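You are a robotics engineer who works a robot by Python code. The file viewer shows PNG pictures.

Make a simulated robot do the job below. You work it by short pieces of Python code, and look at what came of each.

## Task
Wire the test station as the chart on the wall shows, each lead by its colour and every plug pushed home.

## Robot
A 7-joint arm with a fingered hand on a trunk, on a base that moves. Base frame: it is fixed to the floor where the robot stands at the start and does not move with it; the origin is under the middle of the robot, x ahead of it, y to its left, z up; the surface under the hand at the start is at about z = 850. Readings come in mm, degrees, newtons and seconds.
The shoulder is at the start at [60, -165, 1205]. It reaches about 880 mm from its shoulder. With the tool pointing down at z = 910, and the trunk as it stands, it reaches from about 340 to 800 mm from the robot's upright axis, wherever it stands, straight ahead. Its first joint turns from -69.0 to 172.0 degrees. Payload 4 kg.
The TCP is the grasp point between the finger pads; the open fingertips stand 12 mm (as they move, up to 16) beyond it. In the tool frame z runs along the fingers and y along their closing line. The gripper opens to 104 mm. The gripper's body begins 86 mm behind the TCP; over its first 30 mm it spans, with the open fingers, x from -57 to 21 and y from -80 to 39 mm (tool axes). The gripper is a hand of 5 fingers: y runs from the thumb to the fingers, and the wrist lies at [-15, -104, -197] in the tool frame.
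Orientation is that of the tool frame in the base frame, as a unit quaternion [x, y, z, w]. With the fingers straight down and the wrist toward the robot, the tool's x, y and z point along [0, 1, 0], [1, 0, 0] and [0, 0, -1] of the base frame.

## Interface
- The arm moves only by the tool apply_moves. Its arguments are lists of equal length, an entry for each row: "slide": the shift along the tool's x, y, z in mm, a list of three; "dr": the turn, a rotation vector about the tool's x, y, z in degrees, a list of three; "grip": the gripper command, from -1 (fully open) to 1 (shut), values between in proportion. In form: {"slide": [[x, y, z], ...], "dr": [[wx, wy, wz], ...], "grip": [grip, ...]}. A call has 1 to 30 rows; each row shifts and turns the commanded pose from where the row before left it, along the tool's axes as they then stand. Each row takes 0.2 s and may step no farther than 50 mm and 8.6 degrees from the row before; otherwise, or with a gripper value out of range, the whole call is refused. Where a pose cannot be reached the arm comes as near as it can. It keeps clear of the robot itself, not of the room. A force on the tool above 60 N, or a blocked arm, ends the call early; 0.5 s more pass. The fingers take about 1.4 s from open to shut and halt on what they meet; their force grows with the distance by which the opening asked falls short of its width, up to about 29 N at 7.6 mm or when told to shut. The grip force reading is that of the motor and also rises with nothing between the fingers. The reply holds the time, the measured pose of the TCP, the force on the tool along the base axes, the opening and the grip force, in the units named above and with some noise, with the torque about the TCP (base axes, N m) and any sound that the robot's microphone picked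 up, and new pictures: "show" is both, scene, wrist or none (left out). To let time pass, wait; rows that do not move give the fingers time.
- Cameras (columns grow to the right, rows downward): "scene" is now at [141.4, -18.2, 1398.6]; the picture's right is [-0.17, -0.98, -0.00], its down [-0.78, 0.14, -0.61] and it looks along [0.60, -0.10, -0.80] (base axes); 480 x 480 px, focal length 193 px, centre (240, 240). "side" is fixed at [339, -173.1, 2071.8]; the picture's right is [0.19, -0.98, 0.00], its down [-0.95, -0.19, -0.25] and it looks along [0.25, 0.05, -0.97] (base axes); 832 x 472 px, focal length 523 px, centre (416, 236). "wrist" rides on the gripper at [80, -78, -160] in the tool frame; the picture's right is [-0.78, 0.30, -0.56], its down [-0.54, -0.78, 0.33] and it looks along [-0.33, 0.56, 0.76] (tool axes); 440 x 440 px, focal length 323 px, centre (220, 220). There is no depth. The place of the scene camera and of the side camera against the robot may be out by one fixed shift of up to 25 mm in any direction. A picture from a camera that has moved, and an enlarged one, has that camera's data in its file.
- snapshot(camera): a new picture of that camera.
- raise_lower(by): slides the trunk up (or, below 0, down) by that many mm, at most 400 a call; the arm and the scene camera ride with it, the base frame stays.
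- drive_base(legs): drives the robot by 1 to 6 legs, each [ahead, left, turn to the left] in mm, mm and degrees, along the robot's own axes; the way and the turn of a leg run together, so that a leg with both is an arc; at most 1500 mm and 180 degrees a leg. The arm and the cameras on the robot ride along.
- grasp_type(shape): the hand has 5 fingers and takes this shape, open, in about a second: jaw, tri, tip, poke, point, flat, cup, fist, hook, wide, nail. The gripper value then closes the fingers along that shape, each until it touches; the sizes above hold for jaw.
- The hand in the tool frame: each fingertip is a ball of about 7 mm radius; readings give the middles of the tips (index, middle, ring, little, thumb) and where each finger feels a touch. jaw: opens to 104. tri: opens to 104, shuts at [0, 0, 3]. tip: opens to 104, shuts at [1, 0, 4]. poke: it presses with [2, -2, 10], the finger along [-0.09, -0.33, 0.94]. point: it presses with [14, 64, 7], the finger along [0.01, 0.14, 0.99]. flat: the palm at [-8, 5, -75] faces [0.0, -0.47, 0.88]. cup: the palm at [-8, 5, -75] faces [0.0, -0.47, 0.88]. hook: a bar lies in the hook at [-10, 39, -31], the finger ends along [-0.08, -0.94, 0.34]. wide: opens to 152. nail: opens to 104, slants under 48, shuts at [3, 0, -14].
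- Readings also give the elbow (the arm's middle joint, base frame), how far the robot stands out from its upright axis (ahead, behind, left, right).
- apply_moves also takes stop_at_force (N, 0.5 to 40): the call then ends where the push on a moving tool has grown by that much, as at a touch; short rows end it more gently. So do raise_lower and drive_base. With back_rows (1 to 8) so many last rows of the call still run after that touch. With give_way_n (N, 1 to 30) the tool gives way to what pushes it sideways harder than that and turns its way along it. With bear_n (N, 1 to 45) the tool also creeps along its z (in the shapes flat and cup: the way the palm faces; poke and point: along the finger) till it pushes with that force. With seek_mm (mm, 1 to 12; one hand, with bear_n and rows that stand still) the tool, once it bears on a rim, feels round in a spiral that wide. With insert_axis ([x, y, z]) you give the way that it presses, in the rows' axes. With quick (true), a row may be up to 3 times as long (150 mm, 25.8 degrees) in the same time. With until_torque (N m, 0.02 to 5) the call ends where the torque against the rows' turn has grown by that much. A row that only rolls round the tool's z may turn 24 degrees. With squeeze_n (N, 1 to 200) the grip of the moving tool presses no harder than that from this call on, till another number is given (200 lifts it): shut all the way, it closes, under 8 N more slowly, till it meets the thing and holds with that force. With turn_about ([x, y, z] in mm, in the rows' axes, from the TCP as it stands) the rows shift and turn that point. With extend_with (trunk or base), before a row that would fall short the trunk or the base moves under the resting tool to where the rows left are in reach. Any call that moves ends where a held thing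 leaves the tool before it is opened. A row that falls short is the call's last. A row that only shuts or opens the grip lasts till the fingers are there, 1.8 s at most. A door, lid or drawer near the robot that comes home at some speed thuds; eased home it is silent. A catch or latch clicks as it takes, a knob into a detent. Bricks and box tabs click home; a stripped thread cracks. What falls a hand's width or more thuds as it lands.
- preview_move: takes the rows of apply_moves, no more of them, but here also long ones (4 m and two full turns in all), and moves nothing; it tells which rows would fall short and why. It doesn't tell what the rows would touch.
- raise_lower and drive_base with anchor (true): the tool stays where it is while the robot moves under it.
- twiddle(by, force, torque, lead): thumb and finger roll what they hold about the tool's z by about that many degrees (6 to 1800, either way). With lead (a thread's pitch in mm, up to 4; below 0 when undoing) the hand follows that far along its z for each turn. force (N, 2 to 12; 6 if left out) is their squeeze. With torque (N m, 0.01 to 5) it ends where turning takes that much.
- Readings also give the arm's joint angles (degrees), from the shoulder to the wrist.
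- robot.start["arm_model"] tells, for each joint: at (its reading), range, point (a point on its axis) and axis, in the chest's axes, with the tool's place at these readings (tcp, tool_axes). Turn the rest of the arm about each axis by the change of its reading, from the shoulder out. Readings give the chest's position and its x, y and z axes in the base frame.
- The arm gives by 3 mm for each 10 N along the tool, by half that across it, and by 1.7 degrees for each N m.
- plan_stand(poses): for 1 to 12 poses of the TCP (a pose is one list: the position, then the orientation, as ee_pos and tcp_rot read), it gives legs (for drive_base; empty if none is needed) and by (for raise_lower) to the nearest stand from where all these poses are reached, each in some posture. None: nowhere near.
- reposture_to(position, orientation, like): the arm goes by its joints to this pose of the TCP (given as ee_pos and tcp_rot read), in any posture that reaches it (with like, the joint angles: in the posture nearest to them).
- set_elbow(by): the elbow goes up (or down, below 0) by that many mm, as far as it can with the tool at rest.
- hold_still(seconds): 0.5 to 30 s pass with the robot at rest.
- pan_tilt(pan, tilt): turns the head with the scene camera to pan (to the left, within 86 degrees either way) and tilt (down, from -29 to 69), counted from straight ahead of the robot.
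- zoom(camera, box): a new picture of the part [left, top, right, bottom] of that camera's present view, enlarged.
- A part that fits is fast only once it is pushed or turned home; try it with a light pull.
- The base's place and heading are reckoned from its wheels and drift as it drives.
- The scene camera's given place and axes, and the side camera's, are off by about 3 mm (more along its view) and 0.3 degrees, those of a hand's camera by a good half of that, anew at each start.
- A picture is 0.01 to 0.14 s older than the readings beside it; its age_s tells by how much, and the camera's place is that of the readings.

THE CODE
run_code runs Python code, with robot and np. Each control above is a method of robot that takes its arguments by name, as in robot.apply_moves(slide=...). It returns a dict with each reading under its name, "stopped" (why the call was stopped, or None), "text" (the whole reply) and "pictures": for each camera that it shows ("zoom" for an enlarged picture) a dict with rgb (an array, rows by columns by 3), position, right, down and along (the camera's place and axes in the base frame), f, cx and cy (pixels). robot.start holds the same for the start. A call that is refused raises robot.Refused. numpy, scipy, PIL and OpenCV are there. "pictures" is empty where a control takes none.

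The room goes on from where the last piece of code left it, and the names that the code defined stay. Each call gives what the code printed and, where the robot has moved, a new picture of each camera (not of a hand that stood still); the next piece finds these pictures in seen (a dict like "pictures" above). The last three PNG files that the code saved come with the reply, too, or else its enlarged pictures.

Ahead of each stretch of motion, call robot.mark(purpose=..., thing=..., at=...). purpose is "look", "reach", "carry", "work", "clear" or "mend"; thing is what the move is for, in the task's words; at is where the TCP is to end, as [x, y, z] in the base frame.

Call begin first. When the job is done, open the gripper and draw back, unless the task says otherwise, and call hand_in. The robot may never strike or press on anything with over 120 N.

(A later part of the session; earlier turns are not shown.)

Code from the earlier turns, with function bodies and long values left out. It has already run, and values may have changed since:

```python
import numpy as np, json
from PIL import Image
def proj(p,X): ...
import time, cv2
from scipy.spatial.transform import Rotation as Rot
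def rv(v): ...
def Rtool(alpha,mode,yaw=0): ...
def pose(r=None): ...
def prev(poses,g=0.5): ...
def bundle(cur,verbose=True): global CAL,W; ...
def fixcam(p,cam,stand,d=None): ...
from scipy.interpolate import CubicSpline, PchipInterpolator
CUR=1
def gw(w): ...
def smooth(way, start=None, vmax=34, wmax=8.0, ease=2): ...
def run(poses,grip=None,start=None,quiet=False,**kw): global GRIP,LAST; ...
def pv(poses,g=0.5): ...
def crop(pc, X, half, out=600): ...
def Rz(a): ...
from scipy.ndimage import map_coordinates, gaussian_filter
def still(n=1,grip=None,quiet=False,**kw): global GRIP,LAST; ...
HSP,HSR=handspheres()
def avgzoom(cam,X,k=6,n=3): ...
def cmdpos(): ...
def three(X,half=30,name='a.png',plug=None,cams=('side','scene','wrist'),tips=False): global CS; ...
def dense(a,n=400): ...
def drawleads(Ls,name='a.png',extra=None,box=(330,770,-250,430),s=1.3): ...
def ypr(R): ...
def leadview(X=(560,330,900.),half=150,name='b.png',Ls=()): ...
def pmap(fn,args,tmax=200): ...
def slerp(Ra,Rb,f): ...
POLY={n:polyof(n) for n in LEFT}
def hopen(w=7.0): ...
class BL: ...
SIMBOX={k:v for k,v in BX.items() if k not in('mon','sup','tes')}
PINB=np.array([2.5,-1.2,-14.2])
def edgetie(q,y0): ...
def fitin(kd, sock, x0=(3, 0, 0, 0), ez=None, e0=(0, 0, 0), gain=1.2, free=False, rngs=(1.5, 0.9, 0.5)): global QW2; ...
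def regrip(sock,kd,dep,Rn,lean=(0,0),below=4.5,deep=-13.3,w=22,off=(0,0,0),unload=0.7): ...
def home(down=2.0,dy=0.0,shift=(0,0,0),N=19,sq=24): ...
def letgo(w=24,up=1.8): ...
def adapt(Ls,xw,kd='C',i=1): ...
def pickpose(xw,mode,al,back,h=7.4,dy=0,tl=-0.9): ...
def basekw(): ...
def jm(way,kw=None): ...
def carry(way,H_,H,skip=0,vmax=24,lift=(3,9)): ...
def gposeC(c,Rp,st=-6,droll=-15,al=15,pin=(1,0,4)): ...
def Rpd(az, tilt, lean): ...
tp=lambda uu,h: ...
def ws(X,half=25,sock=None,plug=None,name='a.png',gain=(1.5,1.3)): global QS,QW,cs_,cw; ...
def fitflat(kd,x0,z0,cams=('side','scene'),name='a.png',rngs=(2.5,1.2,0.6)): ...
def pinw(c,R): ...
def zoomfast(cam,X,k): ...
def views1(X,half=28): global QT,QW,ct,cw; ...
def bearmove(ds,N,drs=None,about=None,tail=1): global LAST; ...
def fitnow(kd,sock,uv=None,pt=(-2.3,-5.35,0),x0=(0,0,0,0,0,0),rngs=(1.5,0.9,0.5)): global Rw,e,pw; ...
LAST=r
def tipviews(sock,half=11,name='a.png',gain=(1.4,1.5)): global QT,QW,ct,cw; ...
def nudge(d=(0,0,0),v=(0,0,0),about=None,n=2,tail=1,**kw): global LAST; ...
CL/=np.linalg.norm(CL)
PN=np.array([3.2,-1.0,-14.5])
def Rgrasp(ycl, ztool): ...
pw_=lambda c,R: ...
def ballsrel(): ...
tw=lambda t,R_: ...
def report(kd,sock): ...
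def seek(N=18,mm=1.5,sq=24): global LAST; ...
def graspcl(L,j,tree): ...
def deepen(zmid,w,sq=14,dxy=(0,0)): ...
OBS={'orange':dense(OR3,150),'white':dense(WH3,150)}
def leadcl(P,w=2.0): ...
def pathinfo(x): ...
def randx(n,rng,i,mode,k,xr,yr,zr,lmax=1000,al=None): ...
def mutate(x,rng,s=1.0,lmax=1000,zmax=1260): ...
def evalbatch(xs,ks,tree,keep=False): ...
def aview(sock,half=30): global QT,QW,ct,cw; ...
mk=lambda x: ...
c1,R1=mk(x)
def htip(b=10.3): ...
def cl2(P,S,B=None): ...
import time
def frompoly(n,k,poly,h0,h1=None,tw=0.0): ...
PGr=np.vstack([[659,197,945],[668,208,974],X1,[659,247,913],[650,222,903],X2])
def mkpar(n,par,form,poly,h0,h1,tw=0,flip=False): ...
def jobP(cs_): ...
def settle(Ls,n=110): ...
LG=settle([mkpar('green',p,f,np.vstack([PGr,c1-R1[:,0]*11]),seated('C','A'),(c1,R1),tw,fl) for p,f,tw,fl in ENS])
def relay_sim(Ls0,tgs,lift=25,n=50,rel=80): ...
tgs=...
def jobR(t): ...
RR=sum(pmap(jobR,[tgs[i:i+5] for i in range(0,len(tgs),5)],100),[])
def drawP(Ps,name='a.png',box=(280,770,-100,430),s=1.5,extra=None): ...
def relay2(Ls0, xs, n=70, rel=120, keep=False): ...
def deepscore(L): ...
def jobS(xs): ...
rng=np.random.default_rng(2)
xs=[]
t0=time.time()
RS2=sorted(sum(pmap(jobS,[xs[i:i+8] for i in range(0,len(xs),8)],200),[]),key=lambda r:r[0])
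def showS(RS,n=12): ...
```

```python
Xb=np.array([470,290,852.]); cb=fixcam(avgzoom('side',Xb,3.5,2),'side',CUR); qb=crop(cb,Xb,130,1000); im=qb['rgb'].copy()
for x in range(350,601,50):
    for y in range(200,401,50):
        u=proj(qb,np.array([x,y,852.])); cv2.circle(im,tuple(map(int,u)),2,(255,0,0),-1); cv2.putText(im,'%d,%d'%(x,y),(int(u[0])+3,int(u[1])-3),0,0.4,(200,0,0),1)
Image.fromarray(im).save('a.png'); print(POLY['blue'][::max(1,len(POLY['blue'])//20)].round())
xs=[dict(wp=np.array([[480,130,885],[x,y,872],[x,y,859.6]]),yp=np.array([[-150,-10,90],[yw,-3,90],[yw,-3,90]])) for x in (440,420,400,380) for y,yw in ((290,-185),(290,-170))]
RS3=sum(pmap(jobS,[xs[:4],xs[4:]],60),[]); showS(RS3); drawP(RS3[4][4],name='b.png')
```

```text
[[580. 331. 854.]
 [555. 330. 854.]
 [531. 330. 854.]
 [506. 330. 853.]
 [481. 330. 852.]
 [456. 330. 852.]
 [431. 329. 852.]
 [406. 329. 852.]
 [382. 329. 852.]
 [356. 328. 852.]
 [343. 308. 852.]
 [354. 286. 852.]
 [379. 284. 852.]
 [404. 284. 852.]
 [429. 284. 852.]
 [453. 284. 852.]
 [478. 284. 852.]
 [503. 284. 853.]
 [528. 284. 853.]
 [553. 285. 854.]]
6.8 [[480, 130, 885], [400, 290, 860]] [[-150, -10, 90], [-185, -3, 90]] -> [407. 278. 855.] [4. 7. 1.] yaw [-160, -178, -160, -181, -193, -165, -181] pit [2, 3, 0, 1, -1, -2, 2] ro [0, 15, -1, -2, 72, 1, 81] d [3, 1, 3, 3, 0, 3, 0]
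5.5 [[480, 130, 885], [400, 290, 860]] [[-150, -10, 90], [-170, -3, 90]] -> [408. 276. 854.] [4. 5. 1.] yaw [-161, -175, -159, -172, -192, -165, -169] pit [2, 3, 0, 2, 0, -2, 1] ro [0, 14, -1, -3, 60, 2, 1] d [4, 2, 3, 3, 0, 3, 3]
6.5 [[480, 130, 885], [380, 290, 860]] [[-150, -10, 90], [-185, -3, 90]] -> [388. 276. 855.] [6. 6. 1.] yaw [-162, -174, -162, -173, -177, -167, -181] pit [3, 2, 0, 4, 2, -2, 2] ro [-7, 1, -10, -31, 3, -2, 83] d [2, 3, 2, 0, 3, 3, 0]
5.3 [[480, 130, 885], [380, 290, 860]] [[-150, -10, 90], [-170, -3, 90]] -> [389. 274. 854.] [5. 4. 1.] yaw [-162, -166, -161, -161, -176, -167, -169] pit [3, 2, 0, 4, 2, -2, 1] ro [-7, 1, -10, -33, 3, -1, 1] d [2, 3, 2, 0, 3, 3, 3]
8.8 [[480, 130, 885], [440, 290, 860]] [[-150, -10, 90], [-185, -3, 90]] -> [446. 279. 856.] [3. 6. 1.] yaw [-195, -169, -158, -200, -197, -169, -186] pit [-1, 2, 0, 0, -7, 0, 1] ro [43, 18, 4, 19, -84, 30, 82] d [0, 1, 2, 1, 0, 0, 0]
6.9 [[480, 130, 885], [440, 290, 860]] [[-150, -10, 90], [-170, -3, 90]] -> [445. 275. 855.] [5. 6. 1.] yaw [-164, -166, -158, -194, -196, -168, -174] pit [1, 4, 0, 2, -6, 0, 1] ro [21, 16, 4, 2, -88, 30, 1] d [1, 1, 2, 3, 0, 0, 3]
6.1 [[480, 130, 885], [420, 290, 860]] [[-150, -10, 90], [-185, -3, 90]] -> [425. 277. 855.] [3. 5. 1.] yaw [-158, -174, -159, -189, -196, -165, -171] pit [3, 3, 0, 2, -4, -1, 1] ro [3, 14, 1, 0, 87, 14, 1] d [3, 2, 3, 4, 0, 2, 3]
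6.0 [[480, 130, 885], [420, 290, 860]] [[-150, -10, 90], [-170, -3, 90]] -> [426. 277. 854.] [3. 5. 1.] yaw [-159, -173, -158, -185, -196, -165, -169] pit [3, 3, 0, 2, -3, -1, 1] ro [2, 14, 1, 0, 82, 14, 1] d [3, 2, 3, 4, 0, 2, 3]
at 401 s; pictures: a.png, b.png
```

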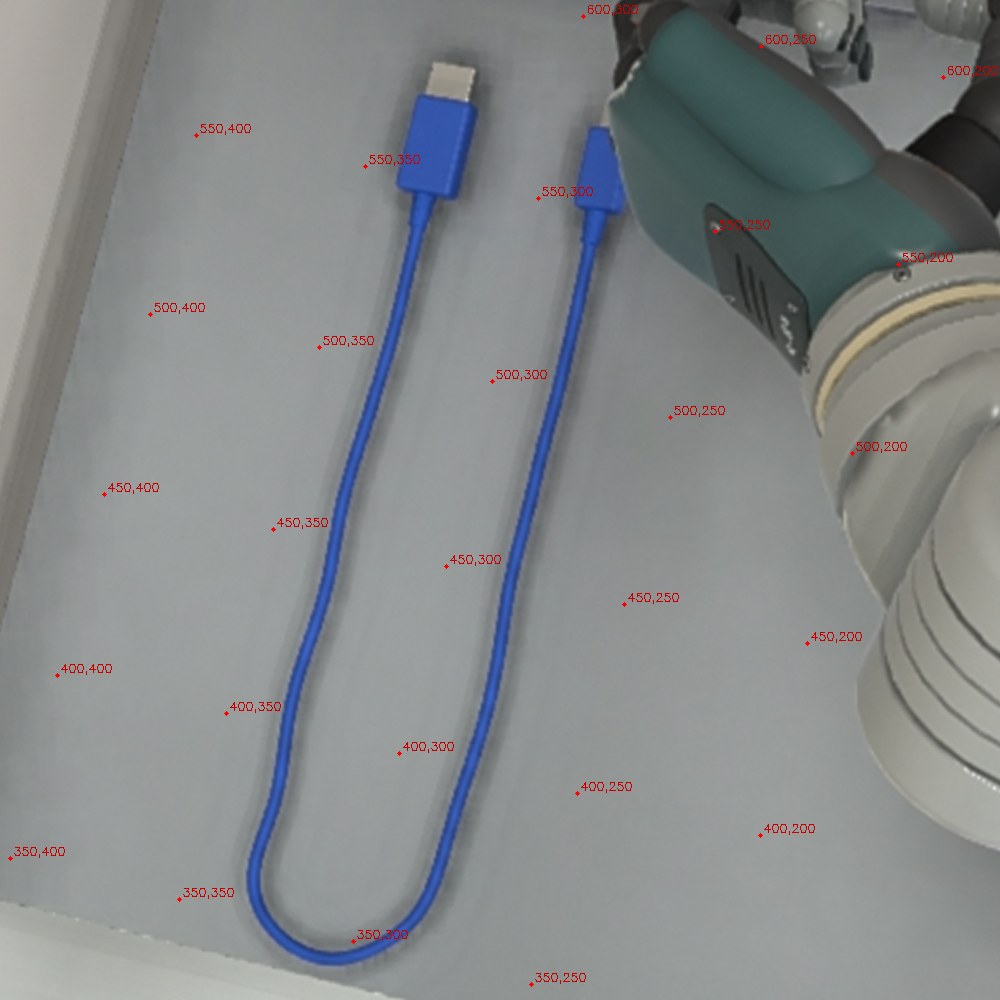

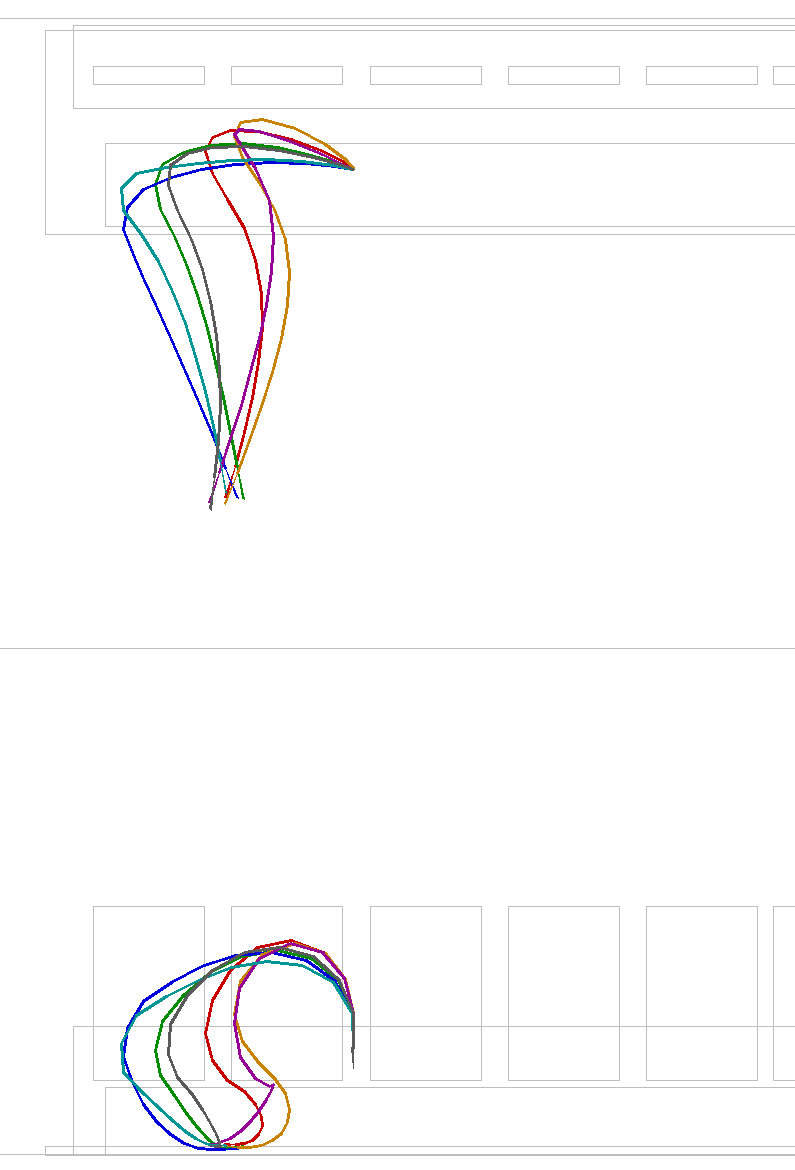

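```python
print('PN',PN,'PINB',PINB,'CL',CL); print(R1.round(2)); print(np.c_[HSP,HSR].round().astype(int).tolist())
u1=R1[:,0]
def gthick(c,u,lean,pit,back=2.0,z=858.6):
    yaw=np.degrees(np.arctan2(u[1],u[0])); R=Rz(yaw)@rv([0,np.radians(pit),0])@rv([np.radians(lean),0,0])@Rtool(90,'HS',0); R=Rgrasp(R[:,1],R[:,2]); q=c-u*back; q=np.r_[q[:2],z]; return q-R@PN,R
for lean in (0,-10,-20,-30,10):
  for pit in (13,25):
    g=gthick(c1,u1,lean,pit); print(lean,pit,g[0].round(),'z',g[1][:,2].round(2),'wrist',(g[0]+g[1]@[-15,-104,-197]).round(),jm([g]),cl2([g],hopen(2)))
```

```text
PN [  3.2  -1.  -14.5] PINB [  2.5  -1.2 -14.2] CL [0.05 1.   0.06]
[[-0.33 -0.21 -0.92]
 [-0.92 -0.15  0.36]
 [-0.22  0.97 -0.15]]
[[3, 13, -13, 7], [3, 22, -14, 8], [3, 31, -16, 8], [3, 31, -16, 8], [3, 38, -27, 9], [3, 44, -38, 10], [3, 44, -38, 10], [4, 33, -56, 10], [4, 22, -75, 10], [3, -14, -14, 8], [2, -26, -16, 8], [2, -39, -18, 10], [2, -39, -18, 10], [3, -40, -34, 11], [4, -42, -50, 12], [4, -42, -50, 14], [5, -37, -70, 17], [6, -32, -90, 20], [-9, 3, -30, 8], [-10, 18, -29, 9], [-12, 32, -28, 10], [-26, 0, -38, 8], [-28, 12, -36, 9], [-31, 23, -34, 10], [-40, -5, -52, 8], [-44, 4, -49, 9], [-47, 12, -46, 10], [-12, 32, -28, 10], [-12, 30, -50, 10], [-13, 28, -72, 10], [-31, 23, -34, 10], [-31, 22, -55, 10], [-31, 22, -76, 10], [-47, 12, -46, 10], [-48, 13, -63, 10], [-48, 14, -80, 10], [0, 15, -82, 18], [-2, -5, -98, 20], [-4, -25, -115, 22], [-20, 15, -82, 18], [-19, -5, -98, 20], [-18, -25, -115, 22], [-40, 15, -82, 18], [-36, -5, -98, 20], [-32, -25, -115, 22], [-15, -35, -110, 30], [-15, -54, -132, 34], [-15, -72, -153, 38], [-15, -104, -197, 58], [86, -88, -174, 18], [20, -88, -174, 7], [37, -88, -174, 7], [53, -88, -174, 7], [70, -88, -174, 7]]
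0 13 [575.  33. 845.] z [ 0.02  0.23 -0.97] wrist [ 673.  -37. 1033.] [15.] {'table': (-0.6, 0, [3, -16, -14]), 'charger': (-7.0, 0, [4, -43, -50]), 'board': (-4.8, 0, [2, -41, -18]), 'ph4': (11.5, 0, [-15, -104, -197]), 'ph5': (-14.2, 0, [-15, -104, -197]), 'ph6': (7.3, 0, [-15, -104, -197])}
0 25 [576.  36. 847.] z [ 0.08  0.42 -0.9 ] wrist [ 661.  -71. 1024.] [19.] {'table': (-0.6, 0, [3, -16, -14]), 'charger': (-4.9, 0, [4, -43, -50]), 'board': (-5.0, 0, [2, -41, -18]), 'ph5': (-5.2, 0, [-15, -104, -197]), 'ph6': (-3.1, 0, [-15, -104, -197])}
-10 13 [572.  34. 846.] z [-0.15  0.28 -0.95] wrist [ 702.  -42. 1011.] [-1.] {'table': (-7.0, 0, [2, -41, -18]), 'wall': (-1.9, 0, [-15, -104, -197]), 'charger': (-12.4, 0, [4, -43, -50]), 'rack': (13.4, 0, [-15, -72, -153]), 'board': (-7.2, 0, [2, -41, -18]), 'ph4': (1.9, 0, [-15, -104, -197]), 'ph5': (-46.5, 0, [-15, -104, -197]), 'ph6': (-12.9, 0, [-15, -104, -197])}
-10 25 [573.  36. 847.] z [-0.08  0.47 -0.88] wrist [ 691.  -71. 1003.] [4.] {'table': (-6.8, 0, [2, -41, -18]), 'wall': (8.5, 0, [-15, -104, -197]), 'charger': (-10.8, 0, [4, -43, -50]), 'rack': (9.4, 0, [-15, -104, -197]), 'board': (-7.6, 0, [2, -41, -18]), 'ph5': (-36.1, 0, [-15, -104, -197]), 'ph6': (-31.9, 0, [-15, -104, -197])}
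-20 13 [570.  35. 847.] z [-0.31  0.33 -0.89] wrist [727. -44. 984.] [-99] {'table': (-9.5, 0, [2, -41, -18]), 'wall': (-27.0, 0, [-15, -104, -197]), 'charger': (-17.0, 0, [5, -38, -70]), 'rack': (-13.1, 0, [-15, -72, -153]), 'board': (-6.5, 0, [3, -42, -34]), 'ph4': (3.2, 0, [-15, -104, -197]), 'ph5': (-56.4, 0, [-15, -104, -197]), 'ph6': (-16.7, 0, [-15, -104, -197])}
-20 25 [571.  37. 848.] z [-0.25  0.5  -0.83] wrist [718. -69. 978.] [-99] {'table': (-9.5, 0, [2, -41, -18]), 'wall': (-18.4, 0, [-15, -104, -197]), 'charger': (-17.0, 0, [5, -38, -70]), 'rack': (-15.5, 0, [-15, -104, -197]), 'board': (-7.0, 0, [3, -42, -34]), 'ph5': (-58.0, 0, [-15, -104, -197]), 'ph6': (-41.1, 0, [-15, -104, -197])}
-30 13 [568.  35. 848.] z [-0.46  0.36 -0.81] wrist [748. -44. 954.] [-99] {'table': (-9.5, 0, [2, -41, -18]), 'wall': (-47.6, 0, [-15, -104, -197]), 'charger': (-17.0, 0, [5, -38, -70]), 'rack': (-39.8, 0, [-15, -104, -197]), 'board': (-10.8, 0, [3, -42, -34]), 'ph4': (2.3, 0, [-15, -72, -153]), 'ph5': (-35.8, 0, [-15, -104, -197]), 'ph6': (-11.1, 0, [-15, -104, -197])}
-30 25 [569.  37. 849.] z [-0.4   0.52 -0.76] wrist [741. -63. 950.] [-99] {'table': (-9.5, 0, [2, -41, -18]), 'wall': (-41.0, 0, [-15, -104, -197]), 'charger': (-17.0, 0, [5, -38, -70]), 'rack': (-43.7, 0, [-15, -104, -197]), 'board': (-10.8, 0, [3, -42, -34]), 'ph5': (-42.4, 0, [-15, -104, -197]), 'ph6': (-30.4, 0, [-15, -104, -197])}
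10 13 [577.  32. 845.] z [ 0.18  0.17 -0.97] wrist [ 641.  -30. 1050.] [26.] {'table': (-1.6, 0, [3, 15, -13]), 'charger': (-0.6, 0, [2, -41, -18]), 'board': (1.9, 0, [2, -41, -18])}
10 25 [578.  35. 847.] z [ 0.25  0.36 -0.9 ] wrist [ 628.  -67. 1039.] [31.] {'table': (-1.2, 0, [3, 15, -13]), 'charger': (-0.0, 0, [2, -41, -18]), 'board': (1.4, 0, [2, -41, -18])}
at 401 s; pictures: none, as the robot has not moved
```

```python
for yw in (-122,-128,-135):
  for lean in (0,5):
    for pit in (13,22):
        u=Rz(yw)[:,0]; q=c1-u1*1.0; g=gthick(q,u,lean,pit,back=0,z=859.2); print(yw,lean,pit,g[0].round(),'wrist',(g[0]+g[1]@[-15,-104,-197]).round(),jm([g]),cl2([g],hopen(2)))
for yw in (-172,):
  for pit in (0,-10,10):
    g=gthick(np.array([392,280,0.]),Rz(yw)[:,0],0,pit,back=0,z=857.6); print(pit,g[0].round(),jm([g]),cl2([g],hopen(2)))
print(LAST['text'][:1500])
```

```text
-122 0 13 [576.  32. 846.] wrist [ 657.  -58. 1034.] [23.] {'table': (0.0, 0, [3, -16, -14]), 'charger': (-0.5, 0, [4, -43, -50]), 'board': (-1.4, 0, [2, -41, -18]), 'ph5': (1.4, 0, [-15, -104, -197]), 'ph6': (7.6, 0, [-15, -104, -197])}
-122 0 22 [577.  34. 847.] wrist [ 642.  -81. 1027.] [28.] {'table': (0.0, 0, [3, -16, -14]), 'charger': (2.0, 0, [4, -43, -50]), 'board': (-1.4, 0, [2, -41, -18]), 'ph5': (14.1, 0, [-15, -104, -197]), 'ph6': (14.1, 0, [-15, -104, -197])}
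-122 5 13 [577.  31. 846.] wrist [ 642.  -51. 1043.] [28.] {'table': (0.3, 0, [3, 15, -13]), 'charger': (2.5, 0, [4, -43, -50]), 'board': (1.4, 0, [2, -41, -18])}
-122 5 22 [578.  33. 847.] wrist [ 627.  -75. 1036.] [32.] {'table': (0.6, 0, [3, 15, -13]), 'charger': (3.5, 0, [2, -41, -18]), 'board': (1.4, 0, [2, -41, -18])}
-128 0 13 [576.  32. 846.] wrist [ 647.  -66. 1034.] [27.] {'table': (0.0, 0, [3, -16, -14]), 'charger': (3.0, 0, [4, -43, -50]), 'board': (0.8, 0, [2, -41, -18]), 'ph5': (10.3, 0, [-15, -104, -197]), 'ph6': (13.0, 0, [-15, -104, -197])}
-128 0 22 [578.  33. 847.] wrist [ 631.  -87. 1027.] [32.] {'table': (0.0, 0, [3, -16, -14]), 'charger': (5.1, 0, [2, -41, -18]), 'board': (0.8, 0, [2, -41, -18])}
-128 5 13 [577.  31. 846.] wrist [ 634.  -58. 1043.] [31.] {'table': (0.3, 0, [3, 15, -13]), 'charger': (5.7, 0, [2, -41, -18]), 'board': (3.2, 0, [2, -41, -18])}
-128 5 22 [579.  33. 847.] wrist [ 616.  -80. 1036.] [36.] {'table': (0.6, 0, [3, 15, -13]), 'charger': (6.1, 0, [2, -41, -18]), 'board': (3.3, 0, [2, -41, -18])}
-135 0 13 [577.  31. 846.] wrist [ 636.  -74. 1034.] [32.] {'table': (0.0, 0, [3, -16, -14]), 'charger': (7.5, 0, [4, -43, -50]), 'board': (3.9, 0, [2, -41, -18])}
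-135 0 22 [579.  33. 847.] wrist [ 617.  -93. 1027.] [37.] {'table': (0.0, 0, [3, -16, -14]), 'charger': (8.4, 0, [2, -41, -18]), 'board': (3.9, 0, [2, -41, -18])}
-135 5 13 [578.  31. 846.] wrist [ 623.  -65. 1043.] [34.] {'table': (0.3, 0, [3, 15, -13]), 'charger': (9.1, 0, [2, -41, -18]), 'board': (6.0, 0, [2, -41, -18])}
-135 5 22 [579.  32. 847.] wrist [ 603.  -85. 1036.] [41.] {'table': (0.6, 0, [3, 15, -13]), 'charger': (9.5, 0, [2, -41, -18]), 'board': (6.3, 0, [2, -41, -18])}
0 [395. 282. 843.] [19.] {'table': (-1.5, 0, [3, -16, -14])}
-10 [392. 282. 843.] [25.] {'table': (-1.4, 0, [3, -16, -14])}
10 [397. 282. 844.] [20.] {'table': (-1.6, 0, [3, -16, -14])}
clock: 400.8
ee_pos: [609.5, 191.1, 946.1]
tcp_rot: [-0.005, 0.856, 0.001, 0.516]
ft_force: [0.3, 0.9, -0.6]
ft_torque: [0.01, 0.02, 0.0]
gripper_width: 22.6
finger_force: 0.0
shape: nail
fingertips: [[2.3, 17.9, -14.3], [-9.0, -4.0, -46.7], [-25.0, -6.7, -56.3], [-35.8, -7.8, -62.0], [2.2, -18.6, -15.1]]
joint angles: [64.6, 56.9, -60.9, 112.3, -141.5, 45.1, 151.7]
elbow: [324.2, -201.9, 992.8]
joints allow a turn about the tool's z of: [20.0, -250.0]
trunk travel left (down, up): [-564.0, 346.0]
robot x, y, heading: [-61.0, 124.4, 20.3]
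stands out: [663.0, 240.0, 240.0, 520.0]
chest position: [-58.9, 121.4, 1068.7]
chest axes: [[0.9373, 0.3485, -0.0024], [-0.3485, 0.9373, 0.003], [0.0033, -0.002, 1.0]]
head pan, tilt: [-10.0, 52.6]
at 401 s; pictures: none, as the robot has not moved
```

```python
OBS['green']=dense(np.vstack([W['C']+[0,0,10],PGr]),200)
g1=gthick(c1-u1*1.0,Rz(-130)[:,0],3,13,back=0,z=859.4); p,R=pose(); pc=cmdpos()
way=[(np.array([575,130,945.]),slerp(R,g1[1],0.42)),(g1[0]+[-4,6,55],slerp(R,g1[1],0.92)),(g1[0]+[0,0,24],g1[1])]
P=smooth(way,start=(pc,R),vmax=30); print(len(P),cl2(P,hopen(4))); print(jm(P)); r=prev(P,gw(20)); print(r['text'][:900])
```

```text
11 {'charger': (4.8, 10, [2, -43, -18])}
[29. 32. 34. 38. 43. 50. 48. 40. 33. 30. 29.]
every row is in reach
fingertips at the last pose, as now bent (base frame): [[561.0, 39.0, 884.0], [581.0, 27.0, 918.0], [592.0, 34.0, 931.0], [600.0, 41.0, 939.0], [589.0, 14.0, 885.0]]
at 401 s; pictures: scene, wrist, side
```

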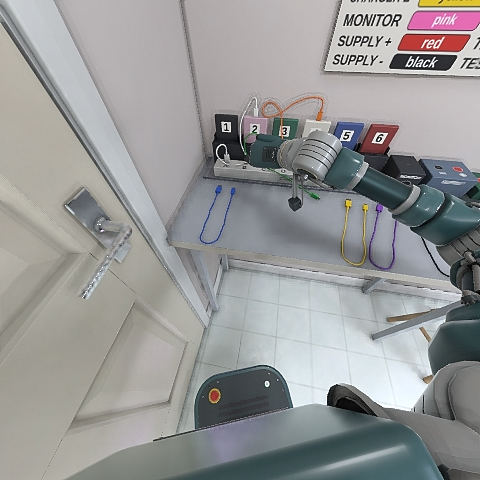

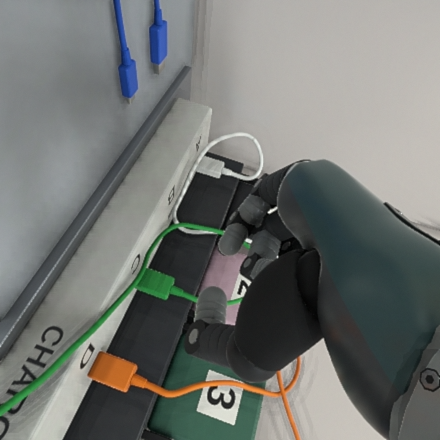

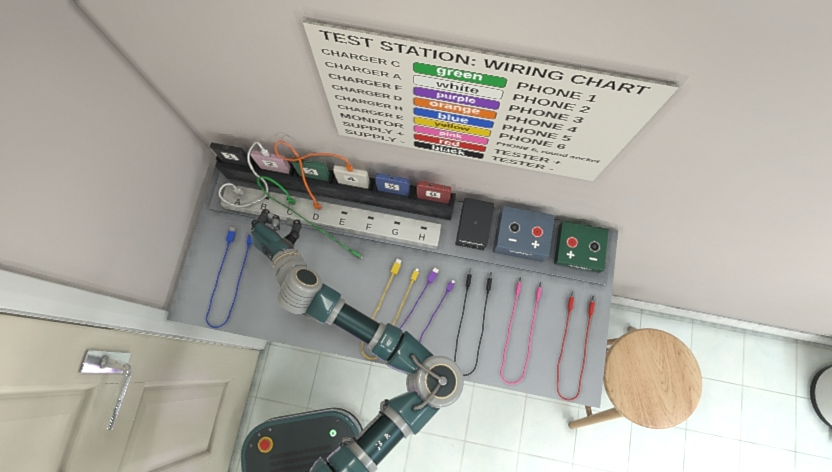

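```python
robot.mark(purpose='reach',thing='green lead, small plug',at=g1[0].round().tolist())
r=run(P,start=(pc,R),grip=gw(20)); print(r['elbow'],r['joint angles'])
three(c1+[0,0,8],35,plug=('C',c1,R1),tips=True)
p,R=pose(); print(p+R@PN)
```

```text
t 403.4 p [577.5, 32.0, 869.9] F [0.8, 0.2, -0.7] T [0.01, -0.03, 0.0] w 20.2 ff 0.1 q [77, 54, -66, 63, -62, 99, 71] el [340, -184, 1026]
   > joints allow a turn about the tool's z of: [80.0, -260.0]
   tips [3.1, 17.2, -13.9] [1.2, -17.6, -14.8]
   err [ 0.33  0.71 -0.11] [ 0.12  0.15 -0.18]
[340.4, -184.4, 1025.9] [76.8, 54.5, -66.4, 63.3, -62.4, 98.8, 71.3]
[574.11  26.45 883.29]
at 403 s; pictures: scene, wrist, side, a.png
```

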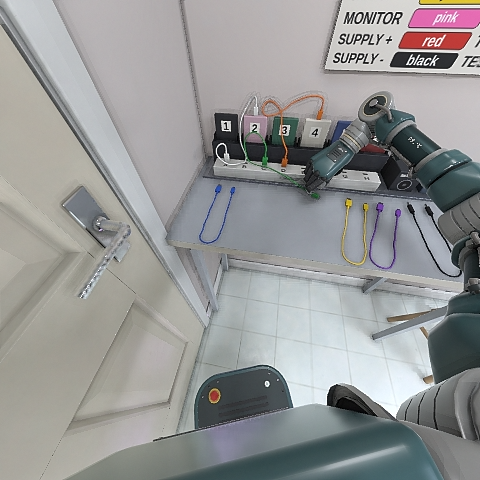

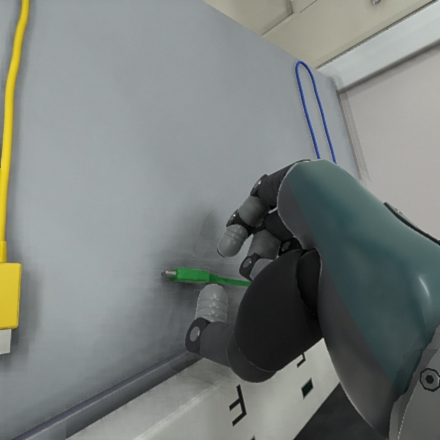

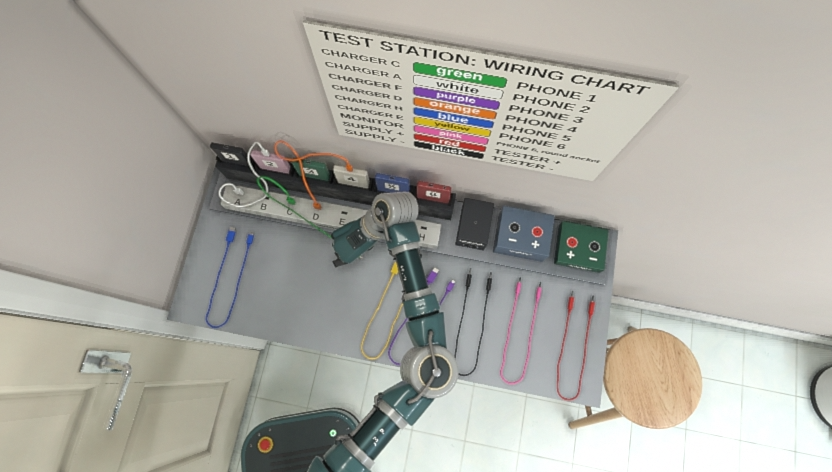

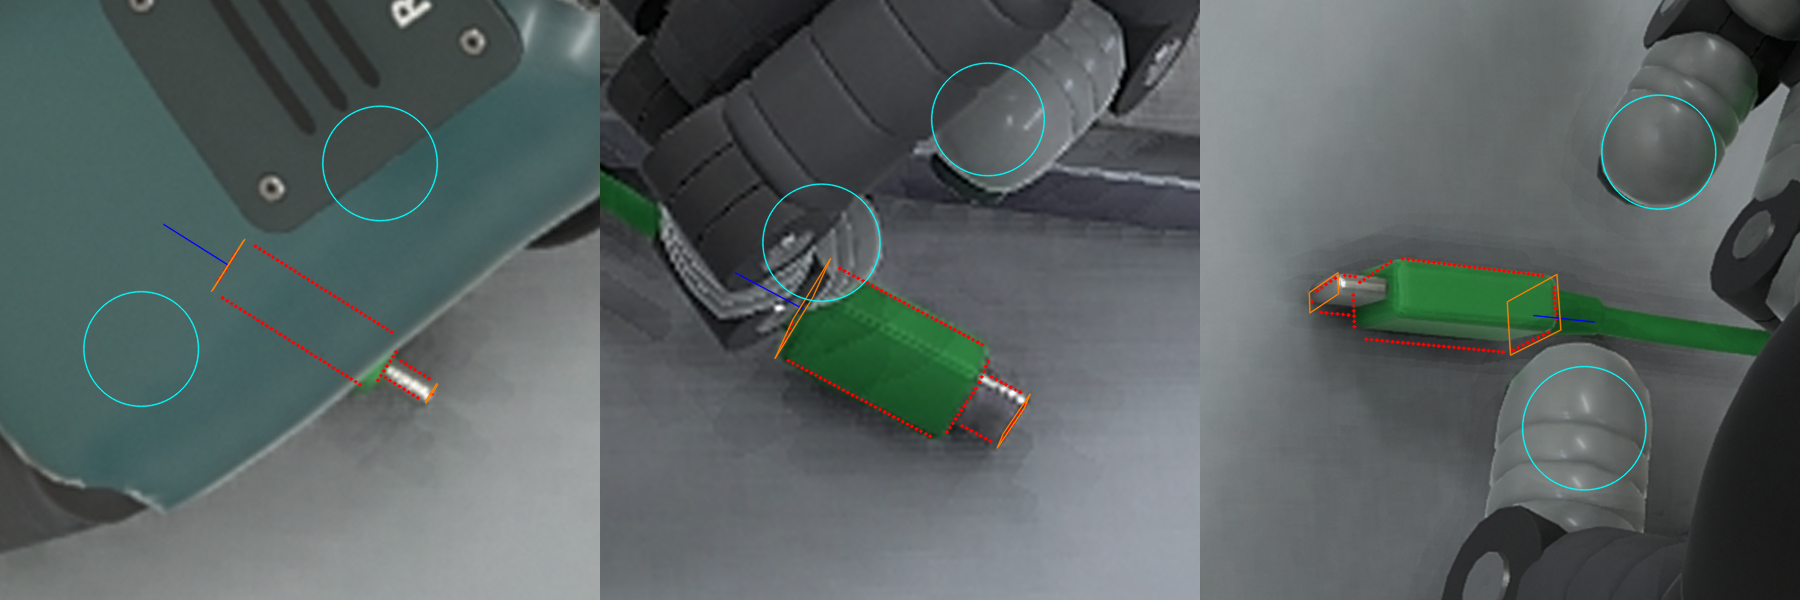

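```python
p,R=pose(); pc=cmdpos(); t=g1[0]+[-0.3,-0.5,0]
r=run([(t+[0,0,h],g1[1]) for h in (16,9,4,1,0,0)],start=(pc,R),grip=gw(20),stop_at_force=2.5)
p,R=pose(); print(p+R@PN, r['stopped'])
if not r['stopped']: r=still(1,grip=1,squeeze_n=7); print(r.get('touch'))
three(c1+[0,0,2],28,plug=('C',c1,R1),tips=True)
```

```text
t 405.0 p [577.1, 30.6, 845.8] F [0.0, 0.5, -0.4] T [-0.01, -0.02, 0.0] w 20.2 ff 0.0 q [75, 54, -67, 63, -63, 97, 69] el [338, -186, 1021]
   > joints allow a turn about the tool's z of: [90.0, -260.0]
   tips [3.1, 17.2, -13.9] [1.2, -17.6, -14.8]
   err [ 0.23 -0.19 -0.21] [-0.49 -0.01  0.23]
[573.72  25.17 859.24] None
t 406.3 p [577.2, 30.6, 845.9] F [0.0, 0.1, 0.0] T [0.0, 0.0, -0.01] w 5.0 ff 7.7 q [75, 54, -67, 63, -63, 97, 69] el [338, -186, 1021]
   > mean force: [0.06, -0.15, 0.29]
   > touch: [[2.1, 1.6, -12.2], -, -, -, [3.3, -5.9, -13.1]]
   > joints allow a turn about the tool's z of: [90.0, -260.0]
   tips [3.7, 6.9, -13.6] [2.7, -12.0, -15.2]
[[2.1, 1.6, -12.2], None, None, None, [3.3, -5.9, -13.1]]
at 407 s; pictures: scene, wrist, side, a.png
```

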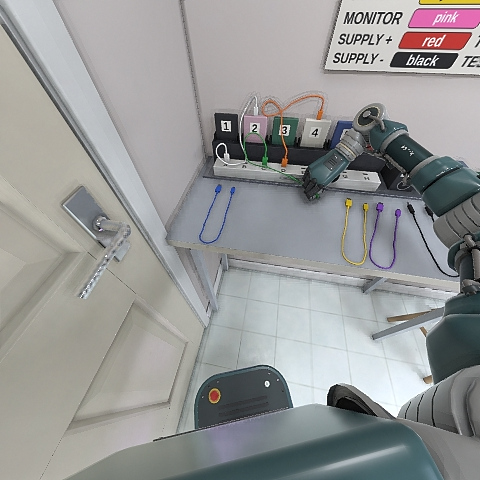

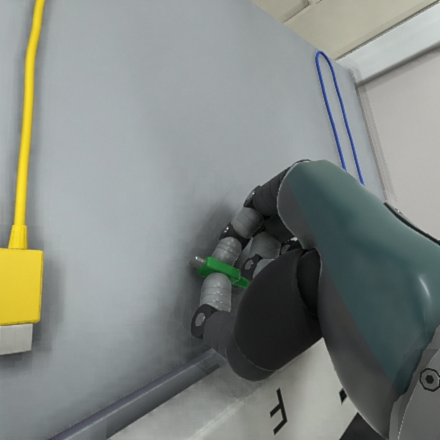

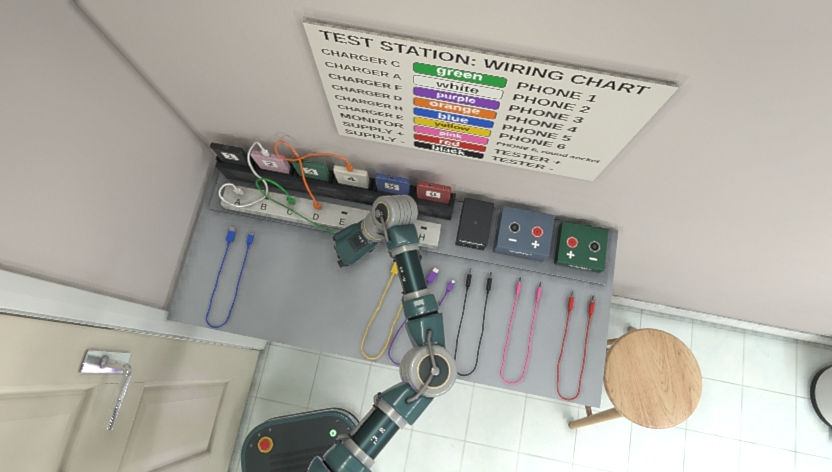

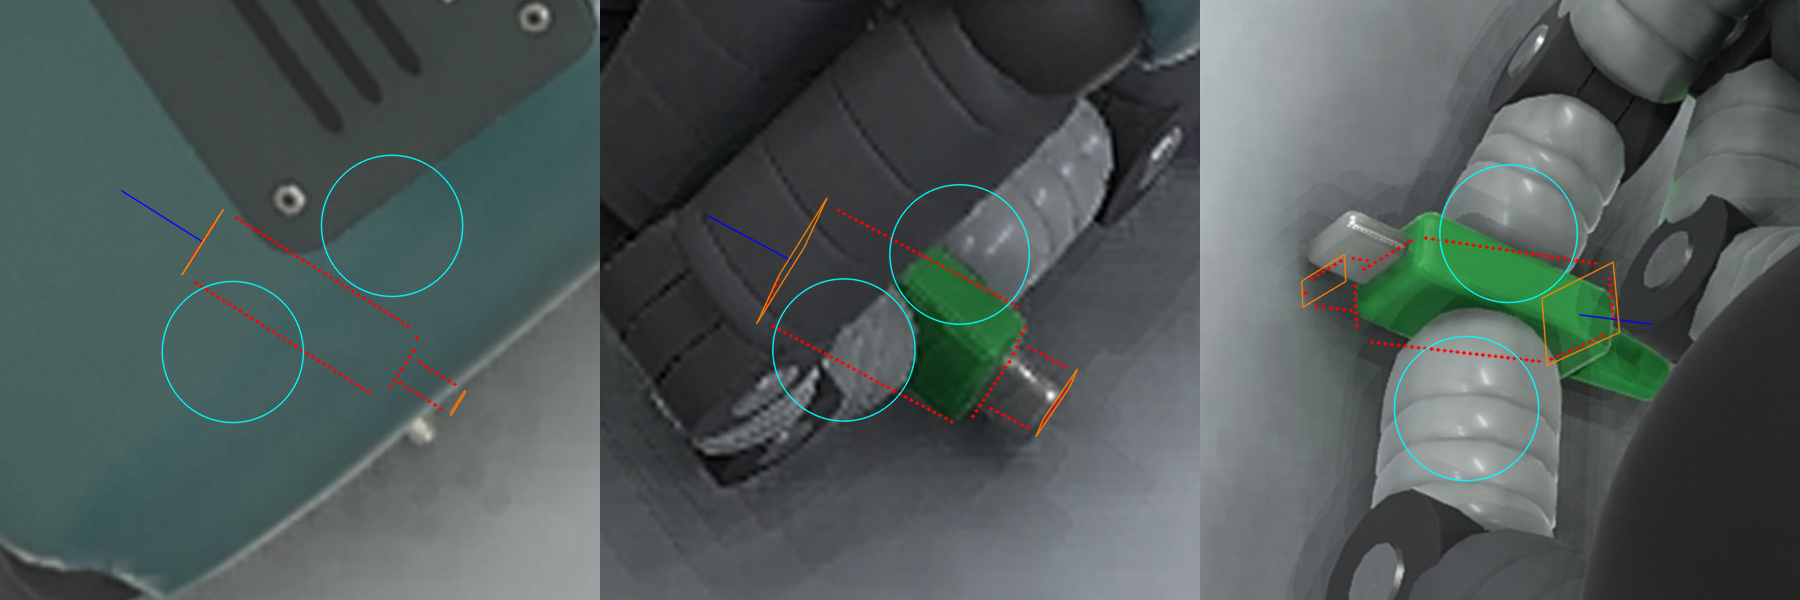

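```python
def cablemid(q,xs,y0,col,z=851.8,hw=14):
    o=[]
    for x in xs:
        ys=y0+np.arange(-hw,hw,0.2); U=proj(q,np.c_[np.full(len(ys),x),ys,np.full(len(ys),z)]); I=np.stack([map_coordinates(q['rgb'][...,k].astype(float),[U[:,1],U[:,0]],order=1) for k in range(3)],1); s=col(I); s=np.maximum(0,s-s.max()*0.4); o.append((x,(s*ys).sum()/s.sum(),(s>s.max()*0.17).sum()*0.2))
    return np.array(o)
CB=cablemid(qb,np.arange(365,460,10.),280,lambda I:I[:,2]-I[:,0]); print(CB.round(1))
p,R=pose(); pc=cmdpos(); xb=392.; k_=np.polyfit(CB[1:6,0],CB[1:6,1],1); yb=np.polyval(k_,xb); ywb=np.degrees(np.arctan(k_[0]))-180; print(yb,ywb)
g2=gthick(np.array([xb,yb,0]),Rz(ywb)[:,0],0,2,back=0,z=860.2)
way=[(pc+[-6,0,16],R),(np.array([478,120,878.]),slerp(R,g2[1],0.55)),(g2[0]+[4,-30,24],slerp(R,g2[1],0.95)),(g2[0]+[0,0,10],g2[1])]
P=smooth(way,start=(pc,R),vmax=26); print(len(P),jm(P)); print(pv(P,1)); o_=OBS.pop('green'); print(cl2(P[1:],hopen(0)))
```

```text
[[365.  283.3   3.6]
 [375.  282.1   3.4]
 [385.  281.6   3.4]
 [395.  281.    3.4]
 [405.  280.2   3.4]
 [415.  279.7   3.4]
 [425.  279.9   3.2]
 [435.  280.7   3.2]
 [445.  281.6   3.4]
 [455.  282.1   3.4]]
281.11192087396563 -183.44287347655035
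16 [30. 31. 35. 39. 44. 48. 44. 39. 35. 31. 23. 16. 12. 10. 10. 10.]
every row is in reach
{'table': (11.2, 14, [3, -14, -14])}
at 407 s; pictures: scene, wrist, side
```

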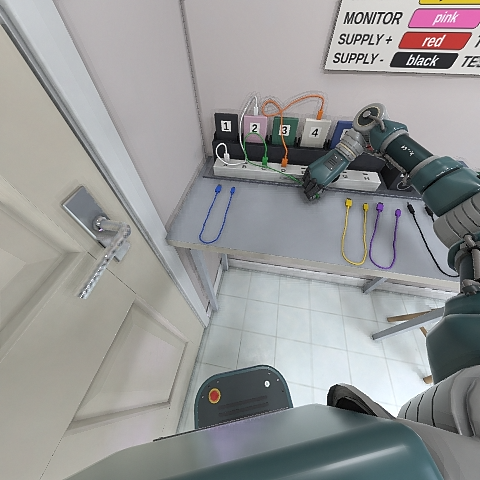

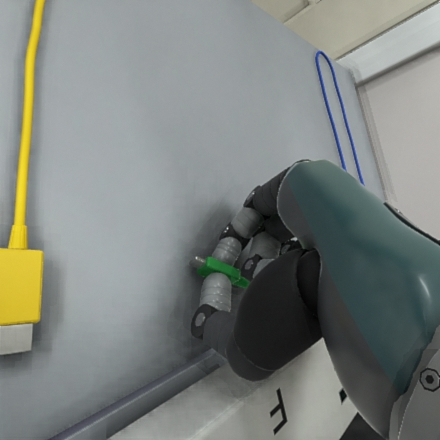

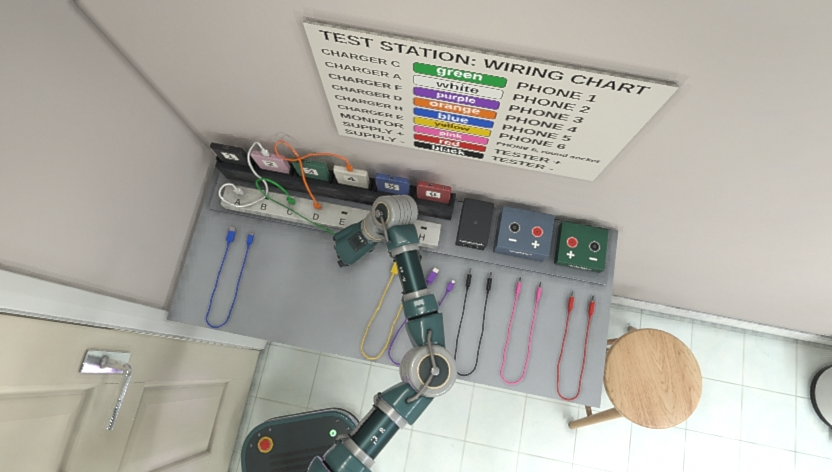

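```python
g2=gthick(np.array([xb,yb,0]),Rz(-177)[:,0],0,1,back=0,z=860.2)
way=[(pc+[-6,0,16],R),(np.array([478,120,878.]),slerp(R,g2[1],0.55)),(g2[0]+[4,-30,24],slerp(R,g2[1],0.95)),(g2[0]+[0,0,8],g2[1])]
P=smooth(way,start=(pc,R),vmax=26)
robot.mark(purpose='carry',thing='green lead, small plug: roll it flat to grip it by its sides',at=g2[0].round().tolist())
r=run(P,start=(pc,R)); p,R=pose(); print(p+R@PN,r.get('touch'))
three(np.array([xb,yb,860]),30,tips=True); leadview((540,270,890.),170,'b.png')
```

```text
t 410.2 p [395.9, 282.5, 854.6] F [-0.2, -0.3, -0.1] T [0.0, -0.03, -0.02] w 2.3 ff 7.2 q [66, 45, -66, 114, -99, 62, 173] el [349, -139, 980]
   > touch: [[3.8, 2.4, -14.1], -, -, -, [3.0, -5.3, -15.1]]
   > joints allow a turn about the tool's z of: [0.0, -340.0]
   tips [3.4, 6.5, -13.2] [2.4, -10.0, -14.9]
   err [ 0.5  -0.5   0.77] [ 0.08 -0.2  -0.17]
[392.44 280.6  868.95] [[3.8, 2.4, -14.1], None, None, None, [3.0, -5.3, -15.1]]
at 410 s; pictures: scene, wrist, side, a.png, b.png
```

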